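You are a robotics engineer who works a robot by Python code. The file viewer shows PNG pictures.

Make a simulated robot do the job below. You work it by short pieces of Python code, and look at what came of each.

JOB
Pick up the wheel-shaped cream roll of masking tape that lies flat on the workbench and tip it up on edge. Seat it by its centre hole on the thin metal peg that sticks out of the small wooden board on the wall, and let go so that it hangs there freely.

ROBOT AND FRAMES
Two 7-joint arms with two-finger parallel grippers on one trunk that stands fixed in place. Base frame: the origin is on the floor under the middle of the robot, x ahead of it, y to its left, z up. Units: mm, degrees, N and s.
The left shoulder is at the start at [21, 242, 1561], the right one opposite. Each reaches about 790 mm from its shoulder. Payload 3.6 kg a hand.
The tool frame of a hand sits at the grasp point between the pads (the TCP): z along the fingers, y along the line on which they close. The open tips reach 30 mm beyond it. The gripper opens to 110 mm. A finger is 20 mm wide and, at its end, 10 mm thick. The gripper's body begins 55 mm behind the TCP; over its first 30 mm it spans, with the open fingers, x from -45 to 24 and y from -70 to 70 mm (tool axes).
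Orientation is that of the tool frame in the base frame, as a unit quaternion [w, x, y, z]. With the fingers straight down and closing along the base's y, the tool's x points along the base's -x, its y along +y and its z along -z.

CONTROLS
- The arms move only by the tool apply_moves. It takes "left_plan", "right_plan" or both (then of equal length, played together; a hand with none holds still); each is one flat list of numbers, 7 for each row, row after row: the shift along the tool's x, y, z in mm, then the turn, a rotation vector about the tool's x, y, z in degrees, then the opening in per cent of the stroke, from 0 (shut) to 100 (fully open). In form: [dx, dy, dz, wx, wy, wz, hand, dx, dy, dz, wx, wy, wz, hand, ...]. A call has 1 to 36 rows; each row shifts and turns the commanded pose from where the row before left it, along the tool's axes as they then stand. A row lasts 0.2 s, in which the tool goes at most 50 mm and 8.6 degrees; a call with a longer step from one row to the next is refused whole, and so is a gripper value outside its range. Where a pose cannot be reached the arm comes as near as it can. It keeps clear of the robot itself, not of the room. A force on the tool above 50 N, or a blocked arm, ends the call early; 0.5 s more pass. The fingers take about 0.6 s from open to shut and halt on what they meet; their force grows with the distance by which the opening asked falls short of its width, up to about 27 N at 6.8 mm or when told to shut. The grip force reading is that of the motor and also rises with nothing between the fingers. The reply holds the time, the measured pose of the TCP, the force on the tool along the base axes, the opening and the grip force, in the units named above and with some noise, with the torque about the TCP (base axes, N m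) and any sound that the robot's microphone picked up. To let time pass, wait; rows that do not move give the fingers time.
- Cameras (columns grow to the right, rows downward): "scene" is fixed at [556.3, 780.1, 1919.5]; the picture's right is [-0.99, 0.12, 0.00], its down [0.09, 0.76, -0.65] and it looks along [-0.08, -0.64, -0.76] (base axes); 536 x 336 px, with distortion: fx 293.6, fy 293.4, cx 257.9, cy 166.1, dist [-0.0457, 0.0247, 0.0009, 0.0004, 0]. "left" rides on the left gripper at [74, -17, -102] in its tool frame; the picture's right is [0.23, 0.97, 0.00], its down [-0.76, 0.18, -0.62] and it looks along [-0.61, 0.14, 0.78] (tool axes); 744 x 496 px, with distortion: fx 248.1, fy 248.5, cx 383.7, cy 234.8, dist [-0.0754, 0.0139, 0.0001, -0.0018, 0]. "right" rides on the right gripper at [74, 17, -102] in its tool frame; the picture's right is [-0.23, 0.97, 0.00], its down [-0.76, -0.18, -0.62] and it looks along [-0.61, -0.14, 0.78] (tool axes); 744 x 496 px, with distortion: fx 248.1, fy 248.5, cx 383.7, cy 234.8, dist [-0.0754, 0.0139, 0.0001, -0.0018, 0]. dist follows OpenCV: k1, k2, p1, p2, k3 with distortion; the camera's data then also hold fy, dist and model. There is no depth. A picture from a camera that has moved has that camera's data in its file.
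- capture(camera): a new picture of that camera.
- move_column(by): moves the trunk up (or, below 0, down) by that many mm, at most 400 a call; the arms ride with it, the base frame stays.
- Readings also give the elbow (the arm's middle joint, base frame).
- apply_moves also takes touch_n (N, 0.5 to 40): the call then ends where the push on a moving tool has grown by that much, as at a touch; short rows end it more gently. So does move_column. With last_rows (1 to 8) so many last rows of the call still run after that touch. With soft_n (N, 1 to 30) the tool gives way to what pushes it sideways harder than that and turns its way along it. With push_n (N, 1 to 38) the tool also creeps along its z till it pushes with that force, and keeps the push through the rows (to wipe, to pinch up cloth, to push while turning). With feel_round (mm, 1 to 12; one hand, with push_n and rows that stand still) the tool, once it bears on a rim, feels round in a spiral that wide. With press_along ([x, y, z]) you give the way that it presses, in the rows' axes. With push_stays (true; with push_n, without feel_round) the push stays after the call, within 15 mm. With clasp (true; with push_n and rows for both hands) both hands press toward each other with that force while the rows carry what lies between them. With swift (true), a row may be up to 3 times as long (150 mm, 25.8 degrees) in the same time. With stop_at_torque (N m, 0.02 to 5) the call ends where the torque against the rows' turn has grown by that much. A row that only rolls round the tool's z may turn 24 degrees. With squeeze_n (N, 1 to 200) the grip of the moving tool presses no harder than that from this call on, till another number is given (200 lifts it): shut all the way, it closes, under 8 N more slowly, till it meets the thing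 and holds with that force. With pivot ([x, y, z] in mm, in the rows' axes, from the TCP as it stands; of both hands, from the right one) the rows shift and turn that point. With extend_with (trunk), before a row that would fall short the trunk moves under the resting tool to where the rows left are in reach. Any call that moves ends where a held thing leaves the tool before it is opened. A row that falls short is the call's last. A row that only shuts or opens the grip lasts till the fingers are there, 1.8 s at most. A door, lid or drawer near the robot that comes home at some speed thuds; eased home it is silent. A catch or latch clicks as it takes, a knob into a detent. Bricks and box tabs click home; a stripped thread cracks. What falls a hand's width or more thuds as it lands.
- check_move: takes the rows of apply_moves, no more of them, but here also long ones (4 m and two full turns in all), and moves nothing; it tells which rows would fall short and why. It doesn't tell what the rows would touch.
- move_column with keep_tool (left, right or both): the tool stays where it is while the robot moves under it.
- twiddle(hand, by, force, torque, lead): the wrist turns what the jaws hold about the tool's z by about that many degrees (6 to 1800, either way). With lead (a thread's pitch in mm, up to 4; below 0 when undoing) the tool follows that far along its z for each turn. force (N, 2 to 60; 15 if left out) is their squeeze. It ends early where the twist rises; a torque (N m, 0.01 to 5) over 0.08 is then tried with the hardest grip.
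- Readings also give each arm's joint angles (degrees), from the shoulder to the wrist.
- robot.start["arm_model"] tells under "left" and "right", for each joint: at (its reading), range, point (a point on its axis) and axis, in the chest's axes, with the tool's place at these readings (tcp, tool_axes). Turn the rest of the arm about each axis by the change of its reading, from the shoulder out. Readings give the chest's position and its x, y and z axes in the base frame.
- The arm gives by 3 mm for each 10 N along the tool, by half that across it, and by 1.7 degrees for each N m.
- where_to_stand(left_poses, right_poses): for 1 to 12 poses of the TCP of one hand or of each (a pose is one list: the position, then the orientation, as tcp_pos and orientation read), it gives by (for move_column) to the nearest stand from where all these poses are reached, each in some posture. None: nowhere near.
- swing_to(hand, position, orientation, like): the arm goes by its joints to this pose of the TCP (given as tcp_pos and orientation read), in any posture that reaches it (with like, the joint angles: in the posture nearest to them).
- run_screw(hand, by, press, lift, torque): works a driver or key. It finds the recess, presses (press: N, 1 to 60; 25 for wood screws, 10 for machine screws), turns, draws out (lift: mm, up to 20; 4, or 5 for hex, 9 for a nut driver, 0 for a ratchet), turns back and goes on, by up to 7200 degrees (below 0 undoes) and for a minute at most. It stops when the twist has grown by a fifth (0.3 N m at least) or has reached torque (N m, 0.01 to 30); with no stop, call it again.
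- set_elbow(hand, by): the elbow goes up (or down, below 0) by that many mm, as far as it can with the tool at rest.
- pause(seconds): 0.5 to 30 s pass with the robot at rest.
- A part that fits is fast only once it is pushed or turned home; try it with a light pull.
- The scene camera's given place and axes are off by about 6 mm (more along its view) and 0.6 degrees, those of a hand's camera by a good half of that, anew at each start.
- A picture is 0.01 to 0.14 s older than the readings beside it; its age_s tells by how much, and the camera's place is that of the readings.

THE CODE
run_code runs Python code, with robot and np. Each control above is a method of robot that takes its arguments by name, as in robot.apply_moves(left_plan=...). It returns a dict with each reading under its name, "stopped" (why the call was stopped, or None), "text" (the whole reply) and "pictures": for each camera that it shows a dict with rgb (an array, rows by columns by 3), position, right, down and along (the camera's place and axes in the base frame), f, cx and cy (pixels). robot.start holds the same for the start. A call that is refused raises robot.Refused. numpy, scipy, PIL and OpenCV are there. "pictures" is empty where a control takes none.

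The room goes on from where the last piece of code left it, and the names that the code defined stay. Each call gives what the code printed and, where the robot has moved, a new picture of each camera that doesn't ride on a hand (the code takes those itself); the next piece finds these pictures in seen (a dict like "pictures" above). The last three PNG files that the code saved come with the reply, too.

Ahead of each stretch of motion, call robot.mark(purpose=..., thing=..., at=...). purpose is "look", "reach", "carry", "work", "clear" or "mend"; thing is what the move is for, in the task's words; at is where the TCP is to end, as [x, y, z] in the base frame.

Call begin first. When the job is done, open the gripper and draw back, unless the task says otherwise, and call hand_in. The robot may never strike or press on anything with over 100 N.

Request:
begin()

```text
The code runs in /workdir/runs/start0.
clock: 0.0
left_tcp_pos: [374.1, 339.0, 1573.1]
left_orientation: [0.0, -0.001, 1.0, 0.0]
left_wrist_force: [0.0, -0.6, -0.1]
left_ft_torque: [0.01, 0.02, -0.01]
left_gripper_width: 110.2
left_grasp_force: 0.0
left_joint angles: [-15.5, 135.3, 25.3, 103.5, 163.9, -100.4, 58.6]
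left_elbow: [105.2, 452.1, 1775.7]
right_tcp_pos: [349.4, 22.8, 1538.6]
right_orientation: [0.001, 0.0, 1.0, 0.0]
right_wrist_force: [-0.3, -0.6, 0.3]
right_ft_torque: [0.02, 0.02, 0.01]
right_gripper_width: 110.2
right_grasp_force: 0.0
right_joint angles: [142.0, 2.7, -118.8, 94.0, -60.7, 84.6, -136.7]
right_elbow: [222.1, -229.1, 1797.1]
trunk travel left (down, up): [-674.0, 89.0]
chest position: [1.0, -0.2, 1560.5]
chest axes: [[1.0, 0.0002, -0.0022], [-0.0002, 1.0, -0.0002], [0.0022, 0.0002, 1.0]]
at 0 s; pictures: scene
```

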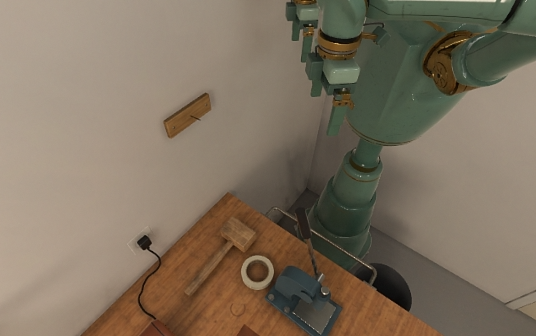

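```python
from PIL import Image
import cv2
print(robot.start.keys())
print(robot.start['arm_model'])
P={}
for c in ['scene','left','right']:
    r=robot.capture(camera=c)
    p=r['pictures'][c]; P[c]=p
    print(c,{k:v for k,v in p.items() if k!='rgb'})
    im=Image.fromarray(p['rgb'])
    if c=='scene': im=im.resize((im.width*3,im.height*3),Image.LANCZOS)
    else: im=im.resize((im.width*2,im.height*2),Image.LANCZOS)
    im.save(c+'.png')
```

```text
dict_keys(['stopped', 'text', 'clock', 'left_tcp_pos', 'left_orientation', 'left_wrist_force', 'left_ft_torque', 'left_gripper_width', 'left_grasp_force', 'left_joint angles', 'left_elbow', 'right_tcp_pos', 'right_orientation', 'right_wrist_force', 'right_ft_torque', 'right_gripper_width', 'right_grasp_force', 'right_joint angles', 'right_elbow', 'trunk travel left (down, up)', 'chest position', 'chest axes', 'pictures', 'arm_model'])
{'left': {'at': [-15.46, 135.27, 25.3, 103.48, 163.86, -100.42, 58.58], 'range': [[-66.0, 170.0], [-23.0, 147.0], [-147.0, 147.0], [2.0, 144.0], [-164.0, 164.0], [-164.0, 164.0], [-172.0, 172.0]], 'point': [[19.5, 173.4, 0.3], [19.5, 241.4, 0.3], [37.2, 307.3, 64.4], [106.3, 452.1, 215.4], [199.3, 427.7, 224.9], [371.9, 337.7, 202.9], [372.1, 337.7, 147.9]], 'axis': [[0.0, -1.0, -0.0002], [0.9639, 0.0, -0.2663], [-0.1892, -0.7036, -0.685], [0.2424, 0.6425, -0.7269], [-0.8812, 0.4593, 0.1121], [-0.7401, -0.4523, 0.4977], [-0.0031, -0.0005, 1.0]], 'slides': [False, False, False, False, False, False, False], 'tcp': [372.5, 337.8, 12.9], 'tool_axes': [[-1.0, -0.0009, -0.0031], [-0.0009, 1.0, 0.0005], [0.0031, 0.0005, -1.0]]}, 'right': {'at': [141.96, 2.7, -118.78, 94.02, -60.71, 84.61, -136.71], 'range': [[-66.0, 170.0], [-23.0, 147.0], [-147.0, 147.0], [2.0, 144.0], [-164.0, 164.0], [-164.0, 164.0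], [-172.0, 172.0]], 'point': [[19.5, -173.9, 0.2], [19.5, -242.0, 0.2], [77.1, -246.4, 73.9], [223.3, -231.2, 238.0], [275.2, -150.0, 231.0], [345.9, 21.7, 168.6], [346.1, 21.8, 113.6]], 'axis': [[0.0, -1.0, -0.0002], [0.7877, 0.0001, -0.616], [0.6153, -0.0472, 0.7869], [-0.6765, 0.4809, 0.5578], [0.3606, 0.8767, -0.3185], [-0.5912, 0.6314, -0.5018], [0.0037, 0.0009, -1.0]], 'slides': [False, False, False, False, False, False, False], 'tcp': [346.5, 21.9, -21.4], 'tool_axes': [[-1.0, 0.001, -0.0037], [0.001, 1.0, 0.0009], [0.0037, 0.0009, -1.0]]}}
scene {'position': array([ 556.3,  780.1, 1919.5]), 'right': array([-0.9926,  0.121 ,  0.    ]), 'down': array([ 0.0923,  0.7571, -0.6468]), 'along': array([-0.0783, -0.642 , -0.7627]), 'f': 293.6, 'cx': 257.9, 'cy': 166.1, 'fy': 293.4, 'dist': array([-0.0457,  0.0247,  0.0009,  0.0004,  0.    ]), 'model': 'radial', 'age_s': 0.052}
left {'position': array([ 300.2,  320.4, 1672.2]), 'right': array([-0.2273,  0.9738, -0.0012]), 'down': array([0.7612, 0.1784, 0.6234]), 'along': array([ 0.6073,  0.1407, -0.7818]), 'f': 248.1, 'cx': 383.7, 'cy': 234.8, 'fy': 248.5, 'dist': array([-0.0754,  0.0139,  0.0001, -0.0018,  0.    ]), 'model': 'radial', 'age_s': 0.034}
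right {'position': array([ 274.6,   39.8, 1639.8]), 'right': array([2.282e-01, 9.737e-01, 2.000e-04]), 'down': array([ 0.7607, -0.1784,  0.6241]), 'along': array([ 0.6078, -0.1422, -0.7813]), 'f': 248.1, 'cx': 383.7, 'cy': 234.8, 'fy': 248.5, 'dist': array([-0.0754,  0.0139,  0.0001, -0.0018,  0.    ]), 'model': 'radial', 'age_s': 0.028}
at 0 s; pictures: scene.png, left.png, right.png
```

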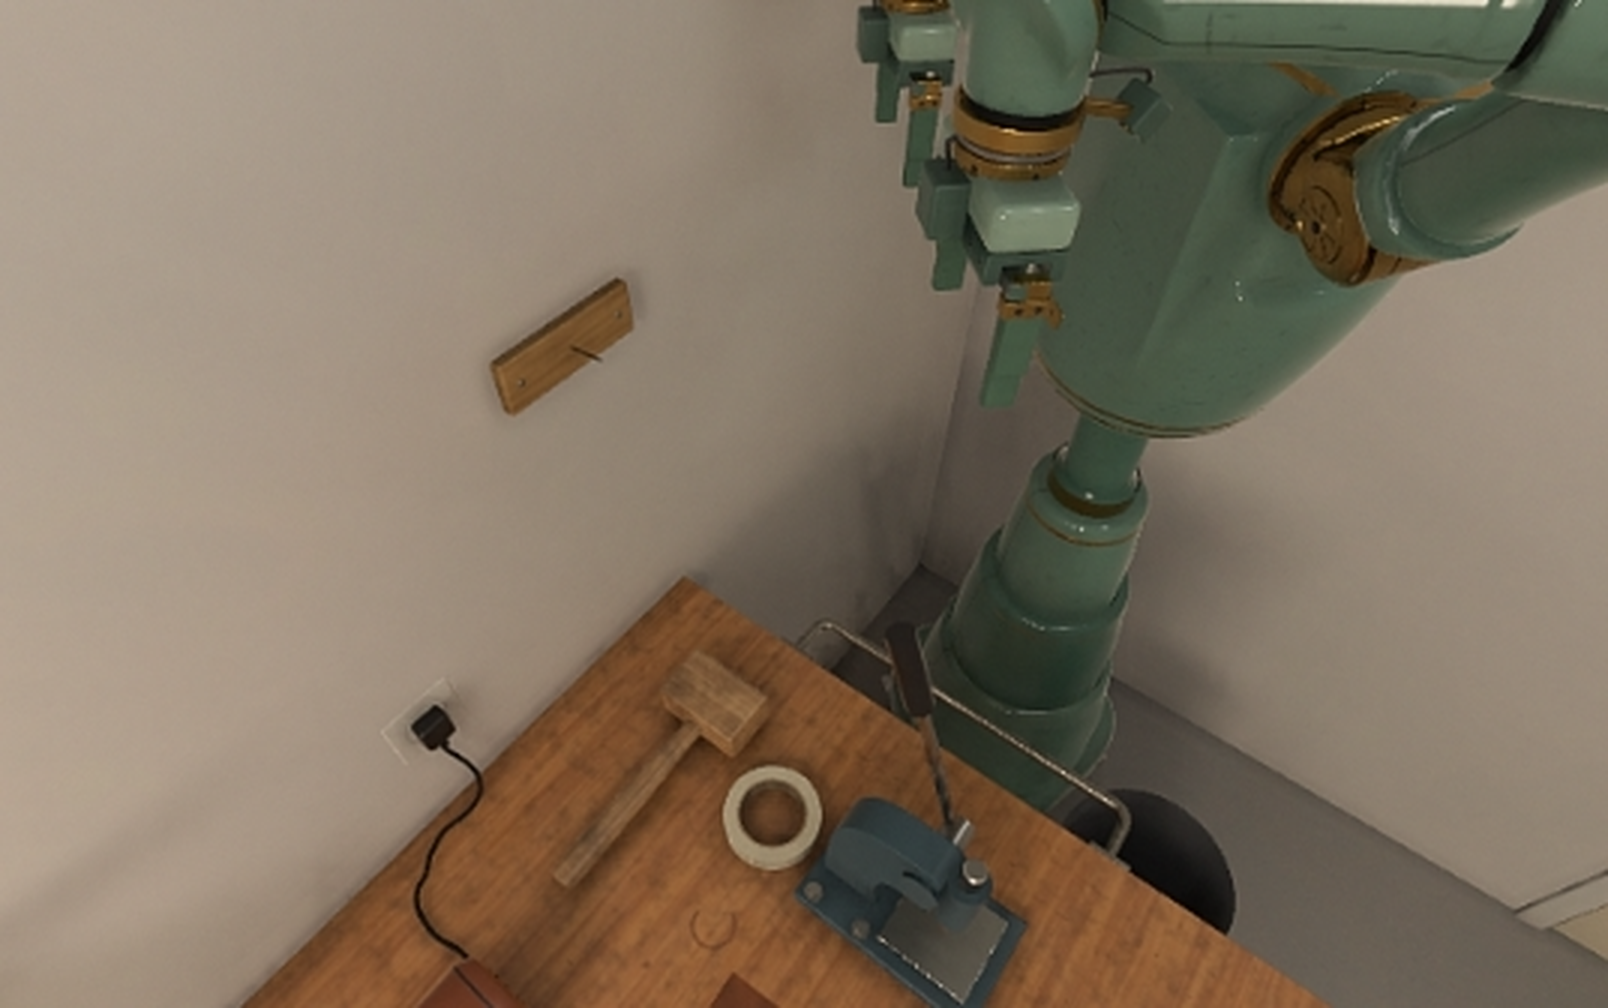

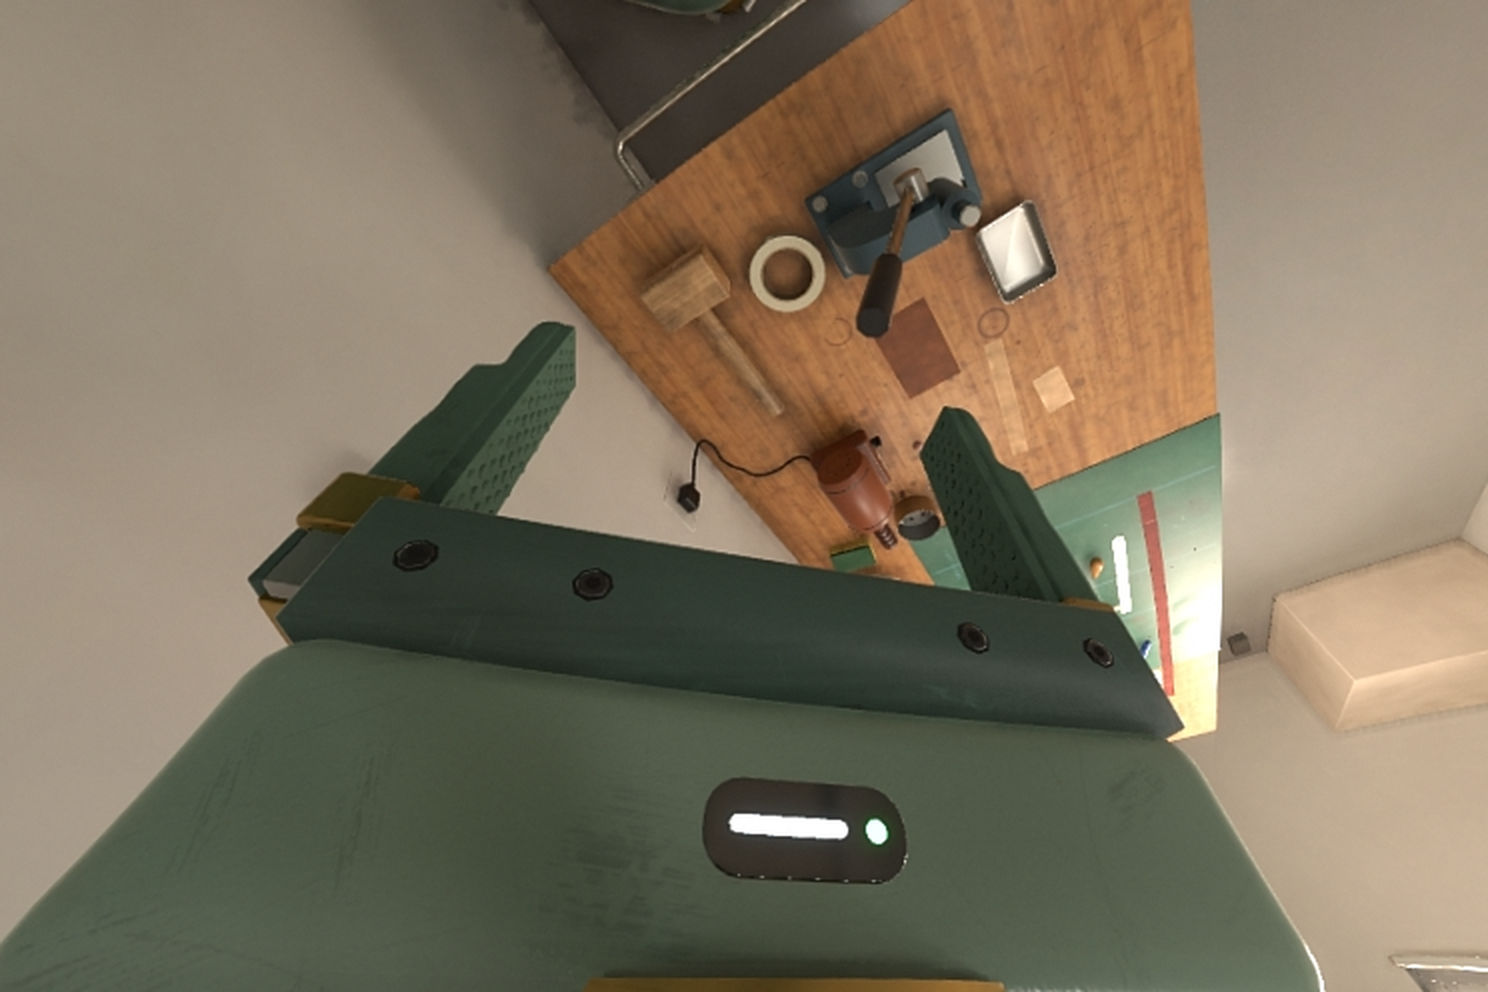

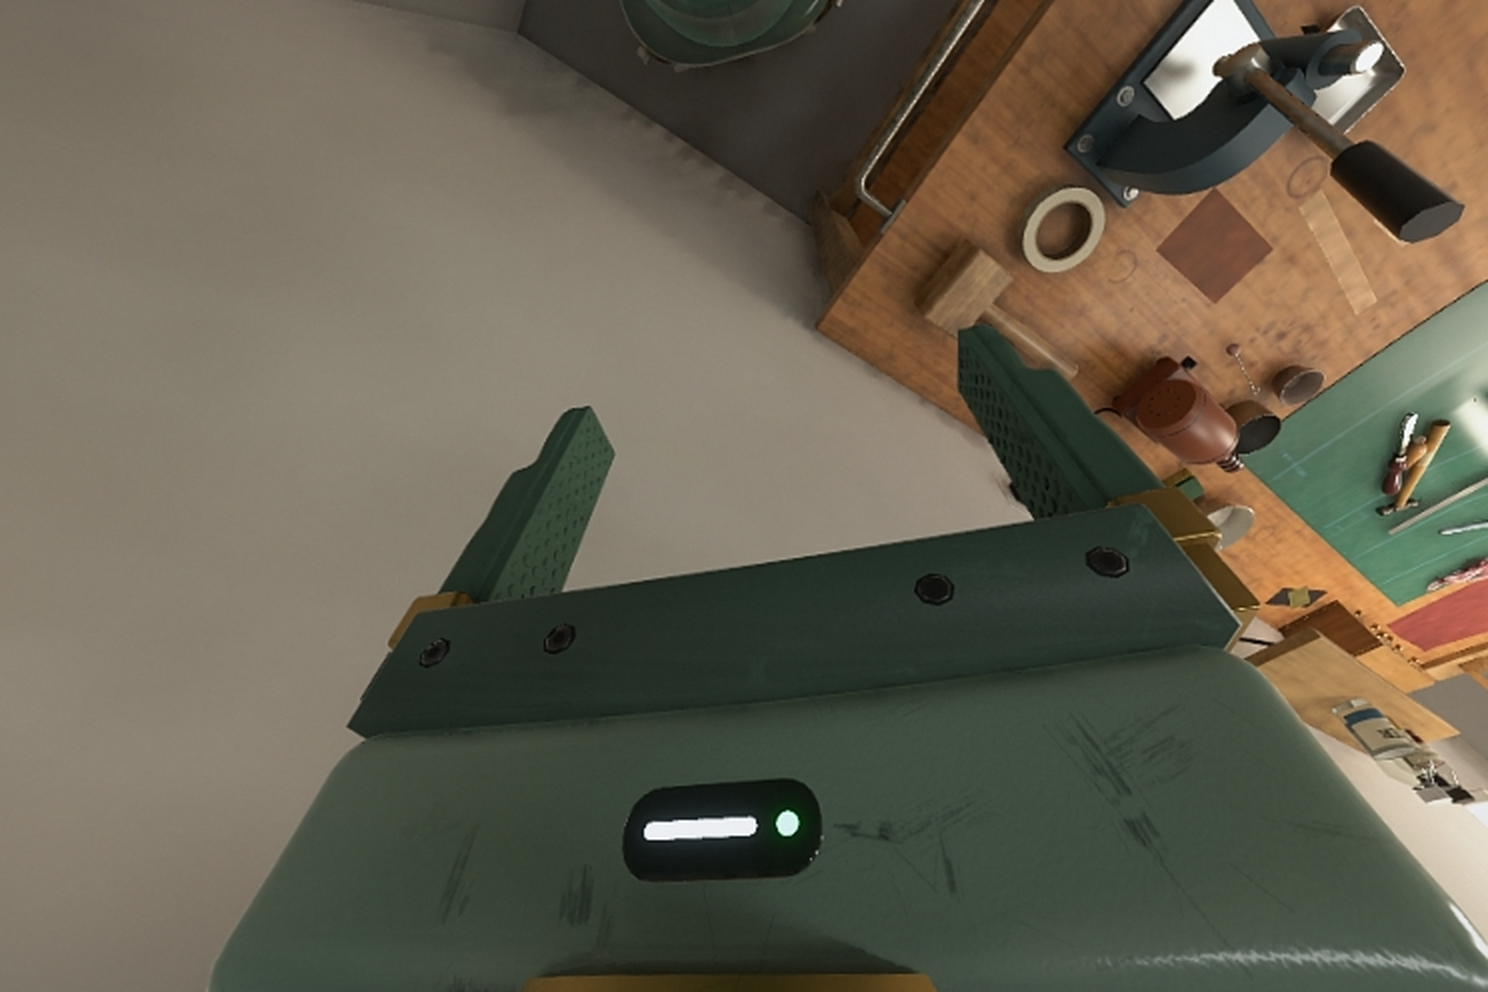

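```python
from scipy.spatial.transform import Rotation as Rot
from scipy.optimize import least_squares
np.set_printoptions(precision=2,suppress=True)
def K(p): return np.array([[p['f'],0,p['cx']],[0,p['fy'],p['cy']],[0,0,1.]])
def Rc(p):
    M=np.array([p['right'],p['down'],p['along']],float).T
    u,s,vt=np.linalg.svd(M); return u@vt
def ray(p,uv):
    x=cv2.undistortPointsIter(np.array([[uv]],float),K(p),np.array(p['dist'],float),None,None,(3,100,1e-9))[0,0]
    d=Rc(p)@np.array([x[0],x[1],1]); return np.array(p['position'],float),d/np.linalg.norm(d)
def proj(p,X):
    X=np.atleast_2d(np.array(X,float)); Xc=(X-p['position'])@Rc(p)
    return cv2.projectPoints(Xc,np.zeros(3),np.zeros(3),K(p),np.array(p['dist'],float))[0][:,0]
def tri(obs):
    A=np.zeros((3,3));b=np.zeros(3)
    for p,uv in obs:
        o,d=ray(p,uv);M=np.eye(3)-np.outer(d,d);A+=M;b+=M@o
    X=np.linalg.solve(A,b)
    return X,[np.round(proj(p,X)[0]-uv,1) for p,uv in obs]
def onplane(p,uv,n,c):
    o,d=ray(p,uv);n=np.array(n,float);return o+d*(c-n@o)/(n@d)
def crop(p,x0,y0,x1,y1,s,name):
    from PIL import ImageDraw
    im=Image.fromarray(p['rgb'][y0:y1,x0:x1]).resize(((x1-x0)*s,(y1-y0)*s),Image.BICUBIC)
    d=ImageDraw.Draw(im)
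    st=10 if (x1-x0)<200 else 20
    for x in range((x0//st+1)*st,x1,st):
        X=(x-x0+.5)*s; d.line([X,0,X,8],fill='cyan'); d.text((X+2,8),str(x),fill='cyan')
    for y in range((y0//st+1)*st,y1,st):
        Y=(y-y0+.5)*s; d.line([0,Y,8,Y],fill='cyan'); d.text((10,Y-5),str(y),fill='cyan')
    im.save(name); return im
def U(u,v,s): return np.array([(u+.5)/s-.5,(v+.5)/s-.5])
S,L,R=P['scene'],P['left'],P['right']
print('bench corner',tri([(S,U(685,577,3)),(L,U(549,268,2)),(R,U(817,326,2))]))
print('tape centre',tri([(S,U(772,815,3)),(L,U(787,274,2)),(R,U(1064,229,2))]))
print('press handle top',tri([(S,U(901,632,3)),(L,U(872,322,2)),(R,U(1431,221,2))]))
print('mallet handle end',tri([(S,U(563,880,3)),(L,U(777,412,2)),(R,U(1076,370,2))]))
print('ring stain',tri([(S,U(713,928,3)),(L,U(838,331,2)),(R,U(1123,266,2))]))
print('leather corner',tri([(S,U(734,974,3)),(L,U(875,340,2)),(R,U(1156,249,2))]))
print('plug',tri([(S,U(432,724,3)),(L,U(689,497,2))]))
print('bolt',tri([(S,U(813,890,3)),(L,U(820,204,2)),(R,U(1085,143,2))]))
print('post top',tri([(S,U(975,872,3)),(L,U(968,215,2)),(R,U(1369,56,2))]))
crop(S,150,80,230,150,14,'a.png'); crop(S,210,200,350,336,8,'b.png'); crop(L,310,40,510,220,6,'c.png')
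```

```text
bench corner (array([593.63,  43.27, 891.99]), [array([ 0.4, -0.1]), array([ 0.9, -0. ]), array([-0.5,  0.8])])
tape centre (array([514.76, 404.62, 915.99]), [array([-0.3, -0.8]), array([ 1.8, -0. ]), array([-1.1,  0.3])])
press handle top (array([ 416.22,  427.29, 1329.26]), [array([-1. , -0.9]), array([2.1, 0.1]), array([-1.2, -1.2])])
mallet handle end (array([750.98, 449.4 , 916.48]), [array([ 0.1, -1. ]), array([ 2.2, -0.5]), array([-1.5,  1.1])])
ring stain (array([592.86, 512.42, 893.76]), [array([-0.4, -1. ]), array([1.6, 0.4]), array([-1.2, -0.2])])
leather corner (array([579.36, 564.42, 901.86]), [array([-2. , -0.1]), array([-0.2, -3.4]), array([2.1, 1.2])])
plug (array([ 870.32,  316.66, 1049.36]), [array([-0., -0.]), array([ 0., -0.])])
bolt (array([443.43, 459.37, 804.12]), [array([ 7.3, -2.2]), array([5.9, 6.9]), array([-8.7,  6. ])])
post top (array([ 352.95,  552.18, 1117.96]), [array([-1.1, -1.1]), array([2.9, 0.3]), array([-2.6, -0.2])])
at 0 s; pictures: a.png, b.png, c.png
```

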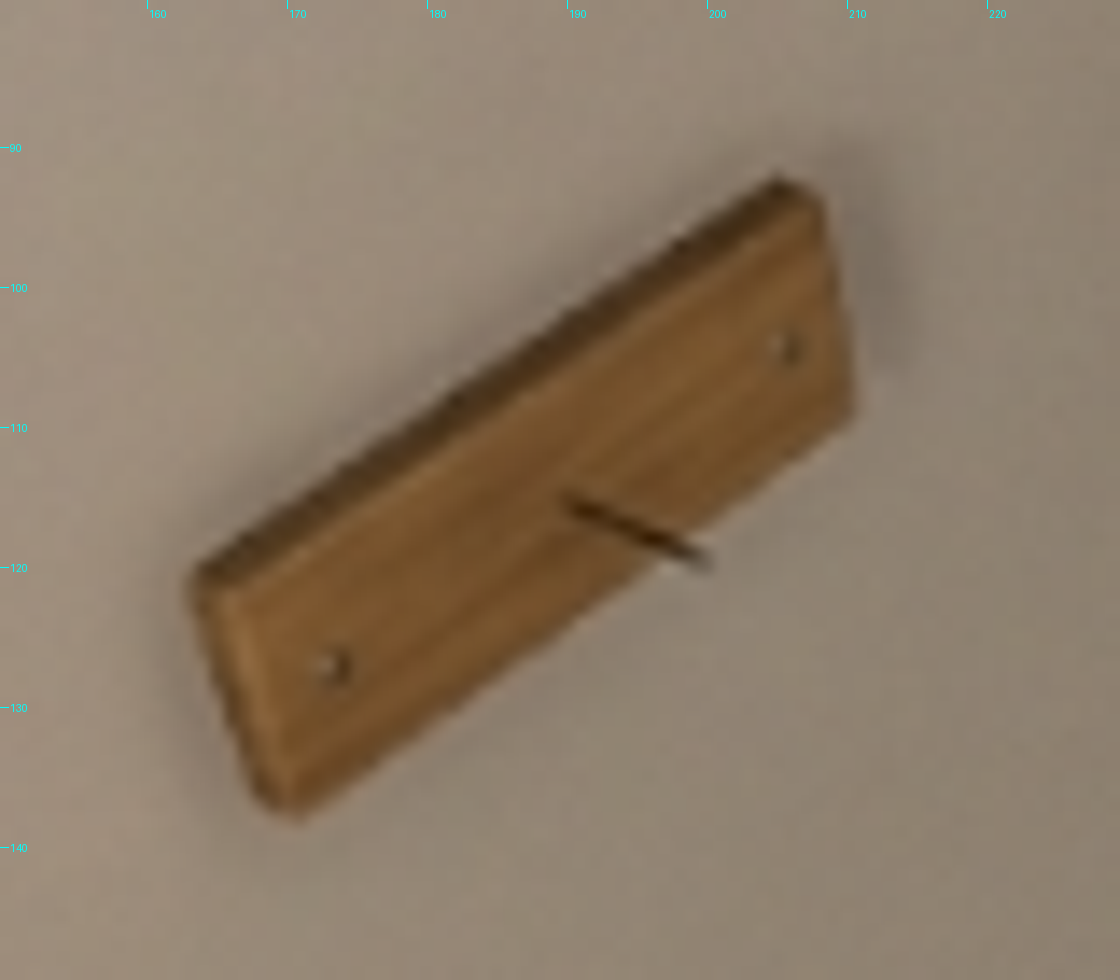

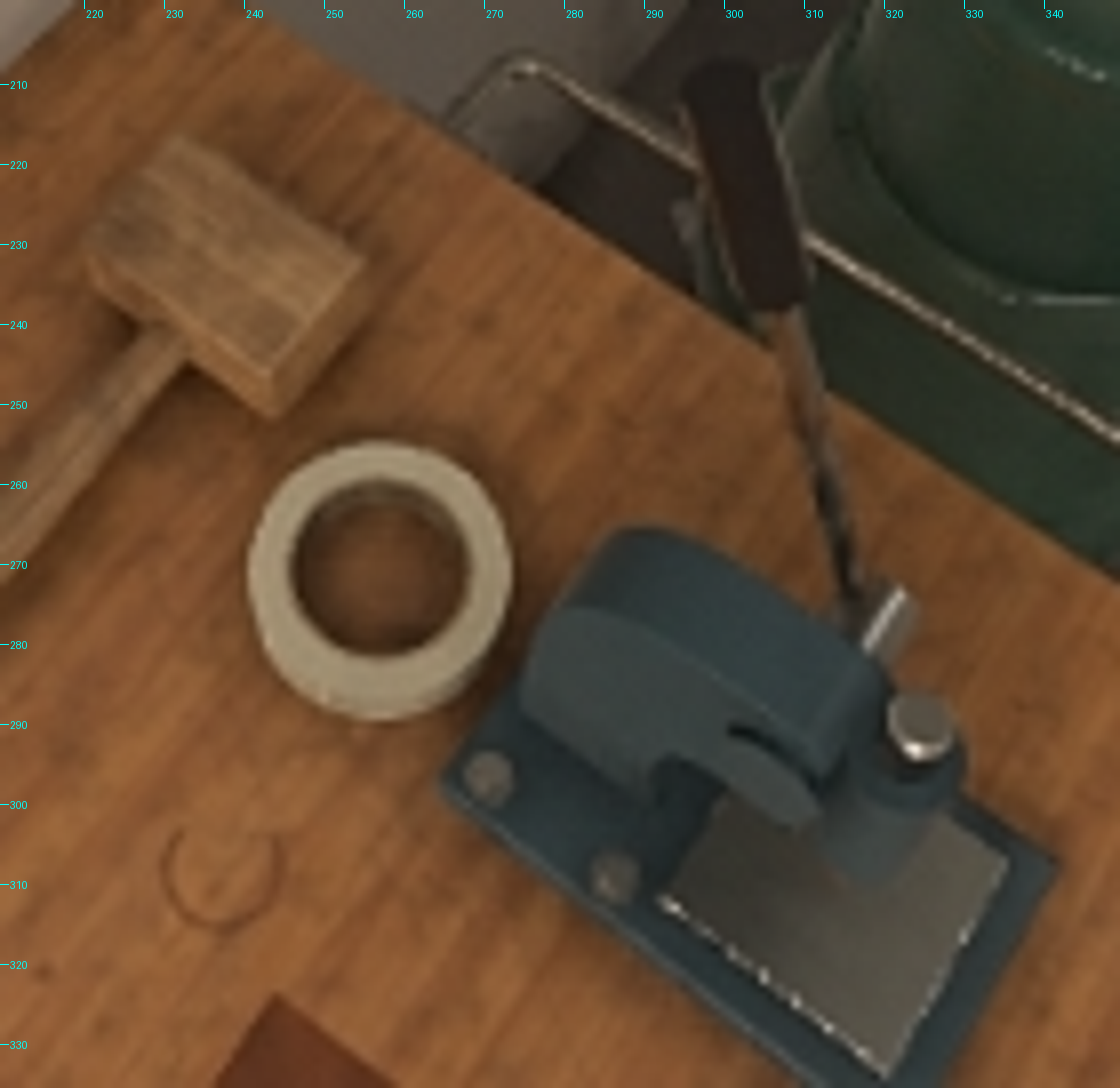

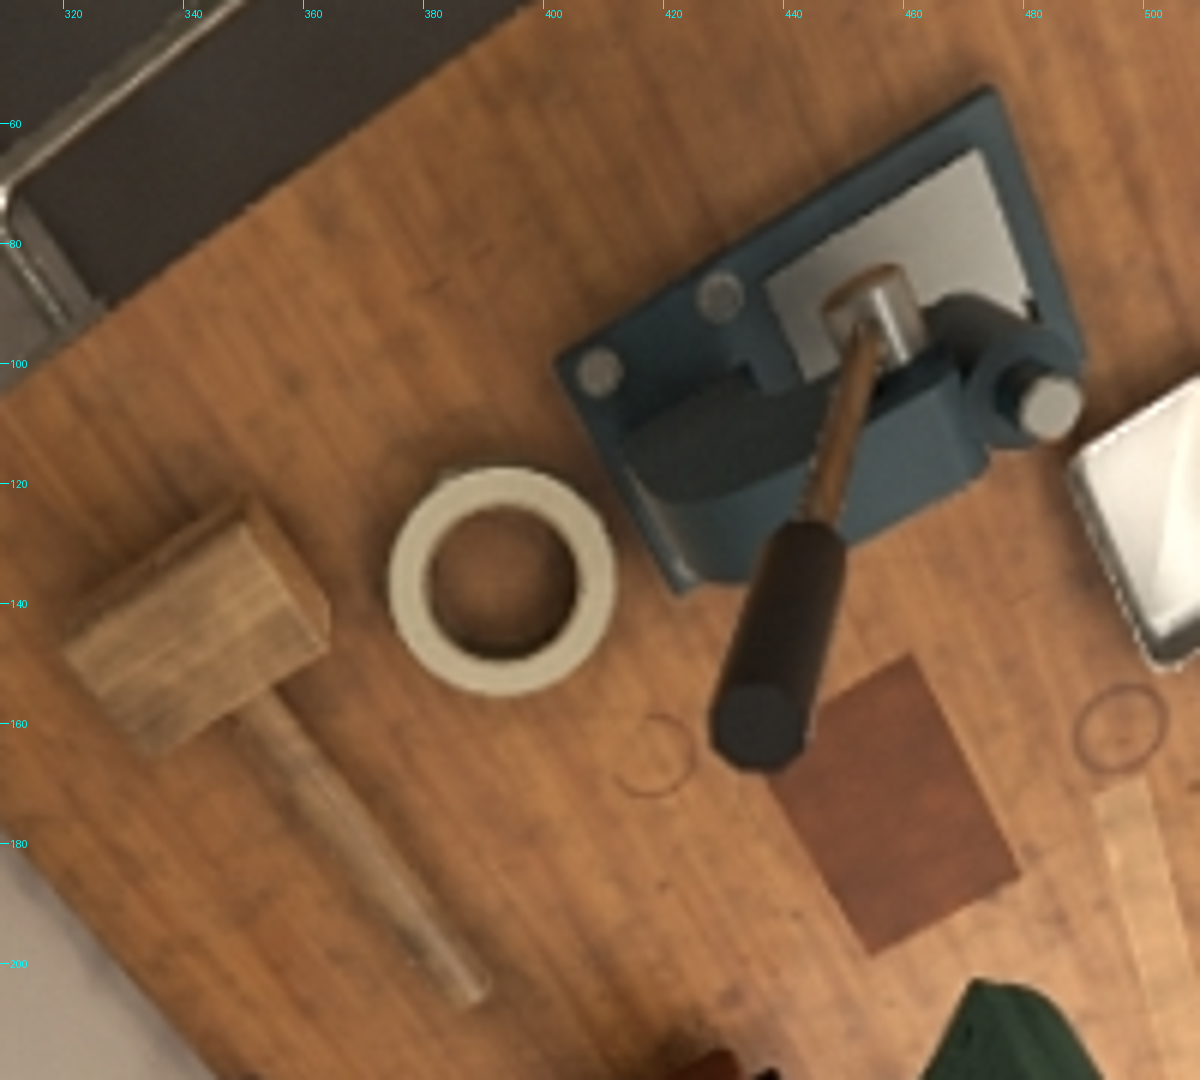

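```python
# average several frames for less grain
def cap(c,n=6):
    ps=[robot.capture(camera=c)['pictures'][c] for i in range(n)]
    p=dict(ps[-1]); p['rgb']=np.mean([q['rgb'].astype(float) for q in ps],0).round().astype(np.uint8)
    for k in ['position','right','down','along']: p[k]=np.mean([q[k] for q in ps],0)
    return p
S,L,R=cap('scene'),cap('left'),cap('right')
crop(R,440,0,744,220,5,'a.png')
def ortho(p,z,x0=150,x1=950,y0=-100,y1=800,s=1.2):
    xs=np.arange(x1,x0,-1/s); ys=np.arange(y1,y0,-1/s)
    Y,X=np.meshgrid(ys,xs); W=np.stack([X,Y,np.full_like(X,z)],-1).reshape(-1,3)
    uv=proj(p,W).reshape(X.shape+(2,)).astype(np.float32)
    im=cv2.remap(p['rgb'],uv[...,0],uv[...,1],cv2.INTER_CUBIC)
    for x in range(200,x1,100):
        r=int((x1-x)*s); cv2.line(im,(0,r),(im.shape[1],r),(0,255,255),1); cv2.putText(im,'x%d'%x,(0,r-2),0,.45,(0,255,255))
    for y in range(y0+100,y1,100):
        c=int((y1-y)*s); cv2.line(im,(c,0),(c,im.shape[0]),(0,255,255),1); cv2.putText(im,'y%d'%y,(c,12),0,.45,(0,255,255))
    return im
Image.fromarray(ortho(L,892)).save('b.png');Image.fromarray(ortho(S,892)).save('c.png')
```

```text
at 0 s; pictures: a.png, b.png, c.png
```

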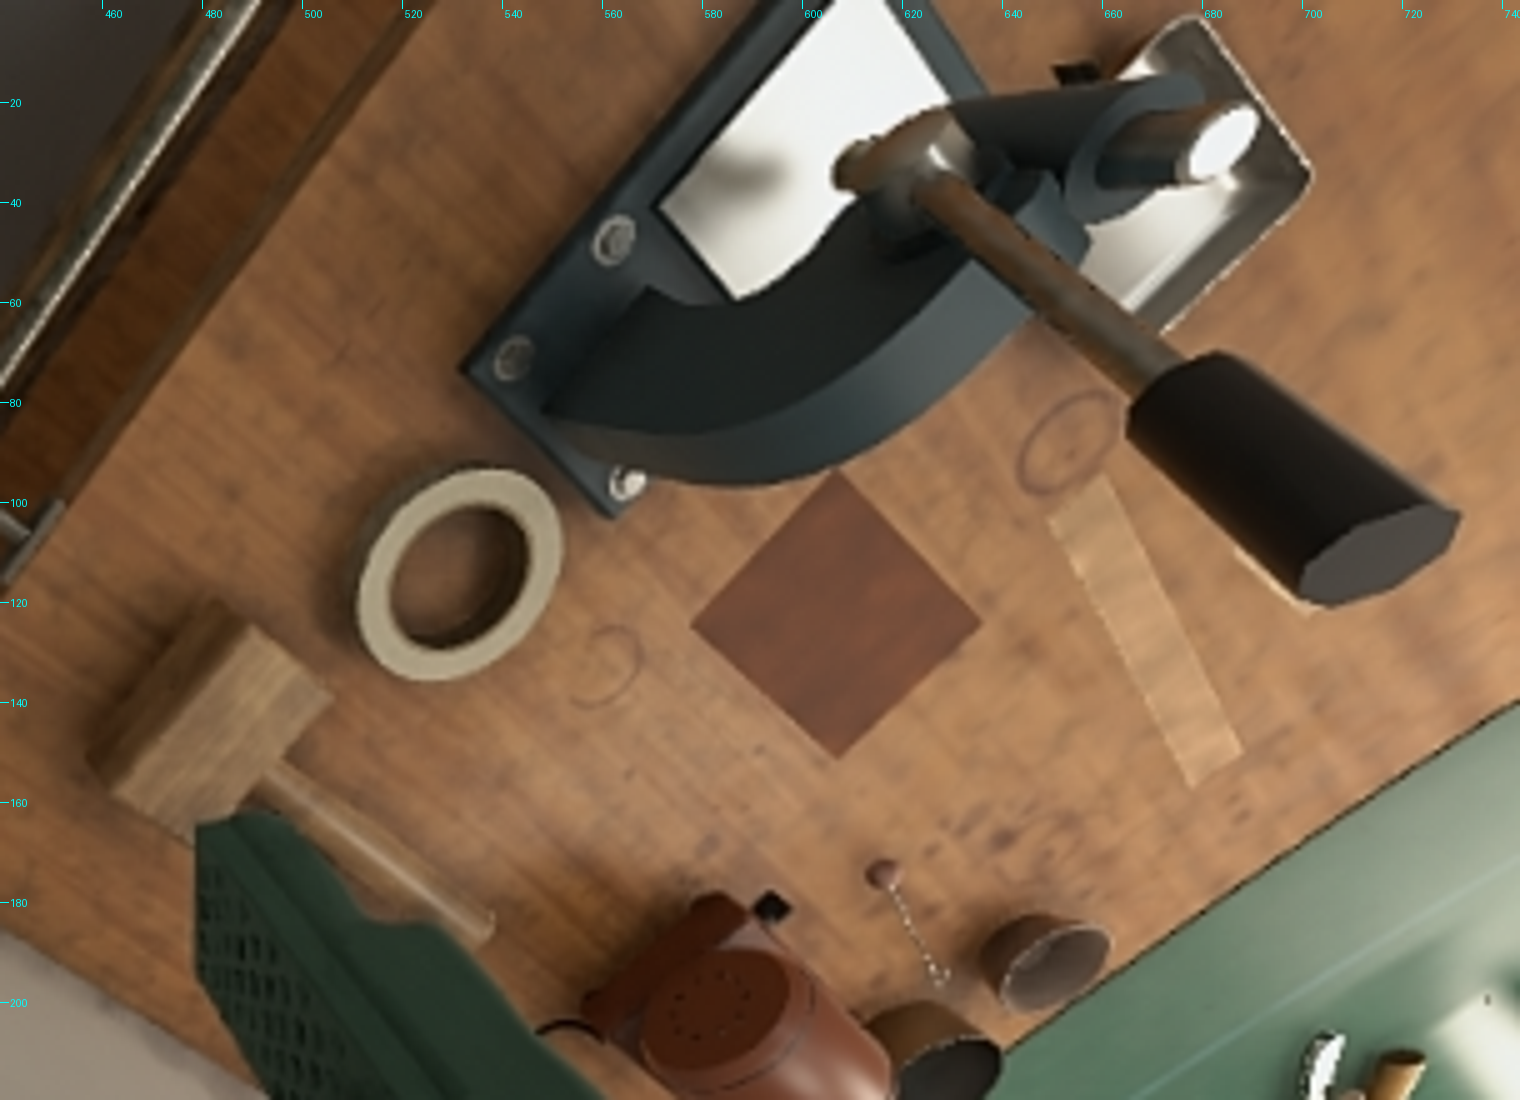

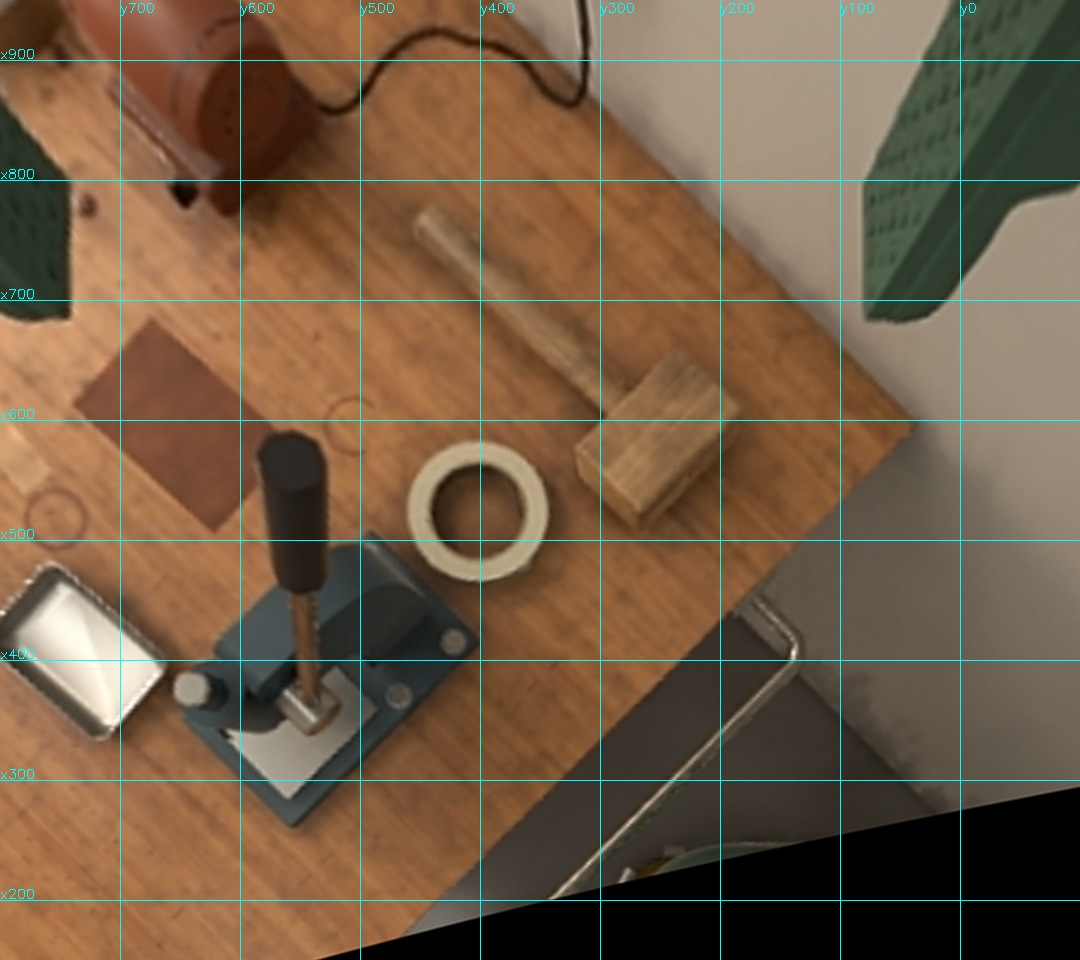

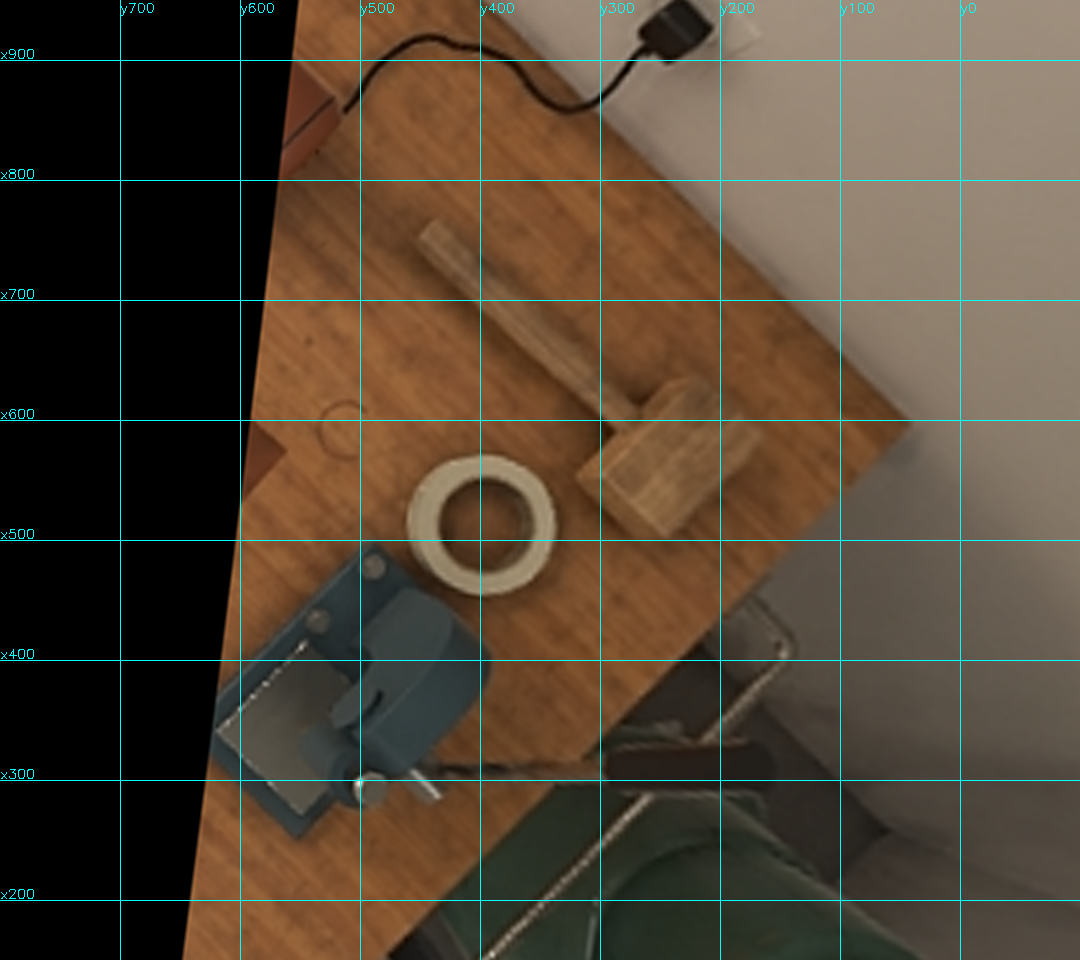

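```python
def C(u,v,x0,y0,s): return np.array([x0+u/s-.5,y0+v/s-.5])
cS=lambda u,v:C(u,v,210,200,8); cL=lambda u,v:C(u,v,310,40,6); cR=lambda u,v:C(u,v,440,0,5)
pts={
'corner':dict(S=U(685,577,3),L=U(549,268,2),R=U(817,326,2),flat=1),
'stain':dict(S=cS(222,868),L=cL(655,756),R=cR(604,666),flat=1),
'stain2':dict(L=cL(1121,728),R=cR(1068,442),flat=1),
'le1':dict(S=cS(277,993),R=cR(690,625),flat=1),
'le2':dict(L=cL(912,652),R=cR(836,467),flat=1),
'le3':dict(L=cL(1022,876),R=cR(983,623),flat=1),
'le4':dict(L=cL(872,957),R=cR(837,760),flat=1),
'dot':dict(S=cS(42,971),L=cL(662,885),R=cR(630,773),flat=1),
'post':dict(S=cS(919,722),L=cL(1050,407),R=cR(1224,143)),
'handle':dict(L=cL(758,728),R=cR(1380,556)),
'b1':dict(L=cL(598,372),R=cR(515,358)),
'b2':dict(L=cL(720,298),R=cR(615,241)),
'plate1':dict(L=cL(764,283),R=cR(659,206)),
'plate2':dict(S=cS(1010,860),L=cL(979,148)),
'm1':dict(S=cS(364,262),L=cL(240,523),R=cR(249,624)),
'm2':dict(S=cS(272,378),L=cL(329,647),R=cR(335,697)),
'm3':dict(S=cS(177,131),L=cL(62,654),R=cR(110,793)),
}
cams={'S':S,'L':L,'R':R}
def adj(p,d):
    q=dict(p); M=Rot.from_rotvec(np.radians(d[3:])).as_matrix()@Rc(p)
    q['position']=p['position']+d[:3]; q['right'],q['down'],q['along']=M.T; return q
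names=list(pts)
X0=np.array([tri([(cams[c],pts[n][c]) for c in 'SLR' if c in pts[n]])[0] for n in names])
def res(v):
    cs={c:adj(cams[c],v[6*i:6*i+6]) for i,c in enumerate('SLR')}; zb=v[18]; X=v[19:].reshape(-1,3)
    r=list(v[:6]/[4,5,5,.4,.4,.4])+list(v[6:12]/[2,2,2,.25,.25,.25])+list(v[12:18]/[2,2,2,.25,.25,.25])
    for n,x in zip(names,X):
        for c in 'SLR':
            if c in pts[n]: r+=list((proj(cs[c],x)[0]-pts[n][c])/.35)
        if pts[n].get('flat'): r.append((x[2]-zb)/1.)
    return np.array(r)
sol=least_squares(res,np.r_[np.zeros(18),892,X0.ravel()],loss='soft_l1')
v=sol.x; print(v[:18].reshape(3,6),v[18],np.abs(sol.fun).max())
for n,x in zip(names,v[19:].reshape(-1,3)): print(n,x)
S2,L2,R2=[adj(cams[c],v[6*i:6*i+6]) for i,c in enumerate('SLR')]
zb=v[18]; Z=[0,0,1]
print('floor line',onplane(R2,U(520,35,2),Z,0),onplane(R2,U(810,224,2),Z,0),onplane(S2,U(920,565,3),Z,0),onplane(S2,U(865,630,3),Z,0),onplane(L2,U(527,0,2),Z,0),onplane(L2,U(615,125,2),Z,0))
print('bench back',onplane(S2,U(685,577,3),Z,zb),onplane(S2,U(243,1005,3),Z,zb),onplane(L2,U(800,563,2),Z,zb))
print('hub',tri([(L2,cL(872,315)),(R2,cR(925,160)),(S2,cS(885,625))]))
```

```text
[[ 1.05 -5.08 -2.15  0.03 -0.06 -0.12]
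 [ 0.43  1.82  1.53  0.01  0.14  0.04]
 [-0.71 -0.84 -1.01 -0.23 -0.13  0.14]] 893.2072707694723 1.863807538620027
corner [592.97  42.43 892.98]
stain [592.8  508.88 893.38]
stain2 [514.4  755.04 893.08]
le1 [576.41 557.31 893.41]
le2 [503.34 624.19 893.07]
le3 [610.86 742.56 893.3 ]
le4 [684.09 676.46 893.09]
dot [667.07 538.4  893.34]
post [ 353.21  550.31 1118.86]
handle [ 417.24  427.12 1328.2 ]
b1 [410.27 420.62 916.02]
b2 [367.57 466.24 912.68]
plate1 [356.23 482.62 917.66]
plate2 [282.84 552.97 926.27]
m1 [506.16 272.92 950.71]
m2 [555.21 322.95 948.77]
m3 [586.54 195.27 950.62]
floor line [   5.52 -561.14    0.  ] [641.57  81.95   0.  ] [   0.67 -558.76    0.  ] [ 185.63 -376.96    0.  ] [ 236.4  -325.73    0.  ] [471.94 -84.57   0.  ]
bench back [595.69  41.86 893.21] [1085.07  529.06  893.21] [1159.38  600.96  893.21]
hub (array([ 343.83,  497.02, 1058.57]), [array([ 1.1, -0.9]), array([-0. , -0.2]), array([-1. , -0.4])])
at 0 s; pictures: none, as the robot has not moved
```

```python
n=np.array([-1,1,0])/2**.5; w=np.array([1,1,0])/2**.5; up=np.array([0,0,1.])
Wm=np.array([w,n,up]) # room coords: along wall, out of wall, up
toW=lambda X:np.array(X)@Wm.T; frW=lambda X:np.array(X)@Wm
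cB=lambda u,v:C(u,v,150,80,14)
for nm,uv in dict(backTL=(187,570),backTR=(780,172)).items(): print(nm,toW(onplane(S2,cB(*uv),n,-397)))
for c in (-382,-379):
  for nm,uv in dict(TL=(225,596),TR=(822,196),BR=(860,415),BL=(295,825),s1=(332,667),s2=(785,348),peg=(566,502)).items(): print(c,nm,toW(onplane(S2,cB(*uv),n,c)))
  b=onplane(S2,cB(566,502),n,c); t=onplane(S2,cB(710,563),w,w@b); print('base',b,'tip',t,toW(t),toW(t-b))
from scipy.ndimage import map_coordinates
def ringfit(p,c,z,r0,sgn,dr=7,ch=None):
    g=p['rgb'].astype(float); g=g[...,1]
    out=[]
    for a in np.radians(np.arange(0,360,6)):
        rs=np.arange(r0-dr,r0+dr,.1); X=np.c_[c[0]+rs*np.cos(a),c[1]+rs*np.sin(a),np.full_like(rs,z)]
        uv=proj(p,X); val=map_coordinates(g,[uv[:,1],uv[:,0]],order=3); gr=np.gradient(val)*sgn
        out.append(X[np.argmax(gr),:2])
    out=np.array(out); s=least_squares(lambda v:np.linalg.norm(out-v[:2],axis=1)-v[2],[c[0],c[1],r0],loss='cauchy',f_scale=.5)
    return s.x,np.median(np.abs(s.fun))
for z in (912,917,922):
  for nm,p in zip('SLR',(S2,L2,R2)): print(z,nm,ringfit(p,(515,402),z,57,-1),ringfit(p,(515,402),z,38,1))
for nm,x in zip(names,v[19:].reshape(-1,3)): print(nm,toW(x))
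print(toW([515,402,917]),toW([343.83,  497.02, 1058.57]),toW([21,242,1561]),toW([21,-242,1561]))
```

```text
backTL [ 636.75 -397.   1417.5 ]
backTR [ 481.17 -397.   1417.4 ]
-382 TL [ 639.32 -382.   1420.94]
-382 TR [ 483.88 -382.   1419.64]
-382 BR [ 482.67 -382.   1362.91]
-382 BL [ 639.67 -382.   1362.85]
-382 s1 [ 622.1  -382.   1391.17]
-382 s2 [ 499.86 -382.   1391.23]
-382 peg [ 561.23 -382.   1391.18]
base [ 666.96  126.73 1391.18] tip [ 637.57  156.12 1397.26] [ 561.23 -340.44 1397.26] [ 0.   41.56  6.08]
-379 TL [ 641.01 -379.   1423.72]
-379 TR [ 486.45 -379.   1422.42]
-379 BR [ 485.24 -379.   1366.02]
-379 BL [ 641.36 -379.   1365.95]
-379 s1 [ 623.89 -379.   1394.11]
-379 s2 [ 502.34 -379.   1394.17]
-379 peg [ 563.36 -379.   1394.13]
base [ 666.35  130.36 1394.13] tip [ 637.12  159.59 1400.17] [ 563.36 -337.67 1400.17] [-0.   41.33  6.04]
912 S (array([515.11, 399.61,  56.89]), np.float64(0.5013655339031509)) (array([514.62, 398.86,  39.18]), np.float64(0.18817168318703992))
912 L (array([517.44, 402.38,  56.84]), np.float64(0.2246243240249406)) (array([517.41, 402.  ,  38.8 ]), np.float64(0.2786503573387371))
912 R (array([518.14, 405.01,  56.67]), np.float64(0.14029419515062713)) (array([517.84, 404.63,  39.07]), np.float64(0.4393348740323759))
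917 S (array([515.31, 401.48,  56.67]), np.float64(0.5806334505438393)) (array([514.82, 400.72,  38.96]), np.float64(0.22795204543205472))
917 L (array([516.03, 401.87,  56.45]), np.float64(0.17286513325814923)) (array([515.97, 401.47,  38.56]), np.float64(0.26020928713369074))
917 R (array([516.49, 402.51,  56.24]), np.float64(0.17754791158460392)) (array([516.24, 402.1 ,  38.73]), np.float64(0.5388240892480454))
922 S (array([515.53, 403.35,  56.44]), np.float64(0.5077298945553963)) (array([515.05, 402.59,  38.78]), np.float64(0.18135077115689313))
922 L (array([514.62, 401.35,  56.07]), np.float64(0.1855220175831036)) (array([514.54, 400.93,  38.29]), np.float64(0.27571485555363395))
922 R (array([514.71, 399.92,  55.87]), np.float64(0.158973401502152)) (array([514.49, 399.62,  38.54]), np.float64(0.457514116919711))
corner [ 449.29 -389.29  892.98]
stain [779.   -59.34 893.38]
stain2 [897.63 170.16 893.08]
le1 [801.67 -13.51 893.41]
le2 [797.29  85.45 893.07]
le3 [957.01  93.13 893.3 ]
le4 [962.05  -5.39 893.09]
dot [852.39 -90.98 893.34]
post [ 638.88  139.37 1118.86]
handle [ 597.05    6.98 1328.2 ]
b1 [587.53   7.32 916.02]
b2 [589.59  69.77 912.68]
plate1 [593.15  89.37 917.66]
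plate2 [591.   191.01 926.27]
m1 [ 550.89 -164.92  950.71]
m2 [ 620.95 -164.24  948.77]
m3 [ 552.82 -276.67  950.62]
[648.42 -79.9  917.  ] [ 594.57  108.32 1058.57] [ 185.97  156.27 1561.  ] [-156.27 -185.97 1561.  ]
at 0 s; pictures: none, as the robot has not moved
```

```python
AM=robot.start['arm_model']
def fk(q,side='left',chest=np.array([1.0,-0.2,1560.5]),CA=np.eye(3)):
    m=AM[side]; Rm=np.eye(3); t=np.zeros(3); P_=[];A_=[]
    for i in range(7):
        p=np.array(m['point'][i]);a=np.array(m['axis'][i]);a=a/np.linalg.norm(a)
        P_.append(Rm@p+t);A_.append(Rm@a)
        Ri=Rot.from_rotvec(a*np.radians(q[i]-m['at'][i])).as_matrix()
        t=t+Rm@(p-Ri@p); Rm=Rm@Ri
    T=np.array(m['tool_axes']).T
    return CA@(Rm@np.array(m['tcp'])+t)+chest, CA@Rm@T, np.array(P_)@CA.T+chest, np.array(A_)@CA.T
def quat(M): x=Rot.from_matrix(M).as_quat(); return [x[3],x[0],x[1],x[2]]
def mat(q): return Rot.from_quat([q[1],q[2],q[3],q[0]]).as_matrix()
def frame(x,z):
    z=np.array(z,float);z/=np.linalg.norm(z);x=np.array(x,float);x=x-z*(x@z);x/=np.linalg.norm(x);return np.array([x,np.cross(z,x),z]).T
tc=np.array([515.8,401.7,917.5])
G={'A':(tc-47.5*w+[0,0,10],frame(-n,-up)),'B':(tc-47.5*n+[0,0,10],frame(-w,-up))}
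H={'camup':(frW([562-47,-340,1370]),frame(up,-n)),'camup2':(frW([562+47,-340,1370]),frame(up,-n)),'camdown':(frW([562-47,-340,1370]),frame(-up,-n)),'camside':(frW([562,-340,1320]),frame(-w,-n))}
for g in G:
  for h in H:
    r=robot.where_to_stand(left_poses=[list(G[g][0])+quat(G[g][1]),list(H[h][0])+quat(H[h][1])]); print(g,h,r['text'])
def rows_to(p0,M0,poses,g):
    out=[]
    for i,(p,M) in enumerate(poses):
        out+=list(M0.T@(p-p0))+list(np.degrees(Rot.from_matrix(M0.T@M).as_rotvec()))+[g[i] if hasattr(g,'__len__') else g]; p0,M0=p,M
    return [float(x) for x in out]
p0=np.array(robot.start['left_tcp_pos']);M0=mat(robot.start['left_orientation'])
for g in G:
    r=robot.check_move(left_plan=rows_to(p0,M0,[(G[g][0]+[0,0,450],G[g][1]),(G[g][0]+[0,0,200],G[g][1]),G[g]],50)); print(r)
```

```text
A camup by: -300.0
A camup2 by: -300.0
A camdown by: -300.0
A camside by: -300.0
B camup by: -400.0
B camup2 by: -400.0
B camdown by: -400.0
B camside by: -400.0
{'stopped': None, 'text': 'left hand would fall short: row 2, 3 (row 2: joint 1, 2 at its end (1 is at the shoulder); short by 123.0 mm and 0.0 degrees; the last pose is in reach with the trunk moved by -150.0 mm; with extend_with the robot looks for a place from which the rows are in reach)', 'left hand would fall short': 'row 2, 3 (row 2: joint 1, 2 at its end (1 is at the shoulder); short by 123.0 mm and 0.0 degrees; the last pose is in reach with the trunk moved by -150.0 mm; with extend_with the robot looks for a place from which the rows are in reach)', 'pictures': {}}
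{'stopped': None, 'text': 'left hand would fall short: row 2, 3 (row 2: joint 1, 2 at its end (1 is at the shoulder); short by 231.0 mm and 0.0 degrees; the last pose is in reach with the trunk moved by -250.0 mm; with extend_with the robot looks for a place from which the rows are in reach)', 'left hand would fall short': 'row 2, 3 (row 2: joint 1, 2 at its end (1 is at the shoulder); short by 231.0 mm and 0.0 degrees; the last pose is in reach with the trunk moved by -250.0 mm; with extend_with the robot looks for a place from which the rows are in reach)', 'pictures': {}}
at 0 s; pictures: scene
```

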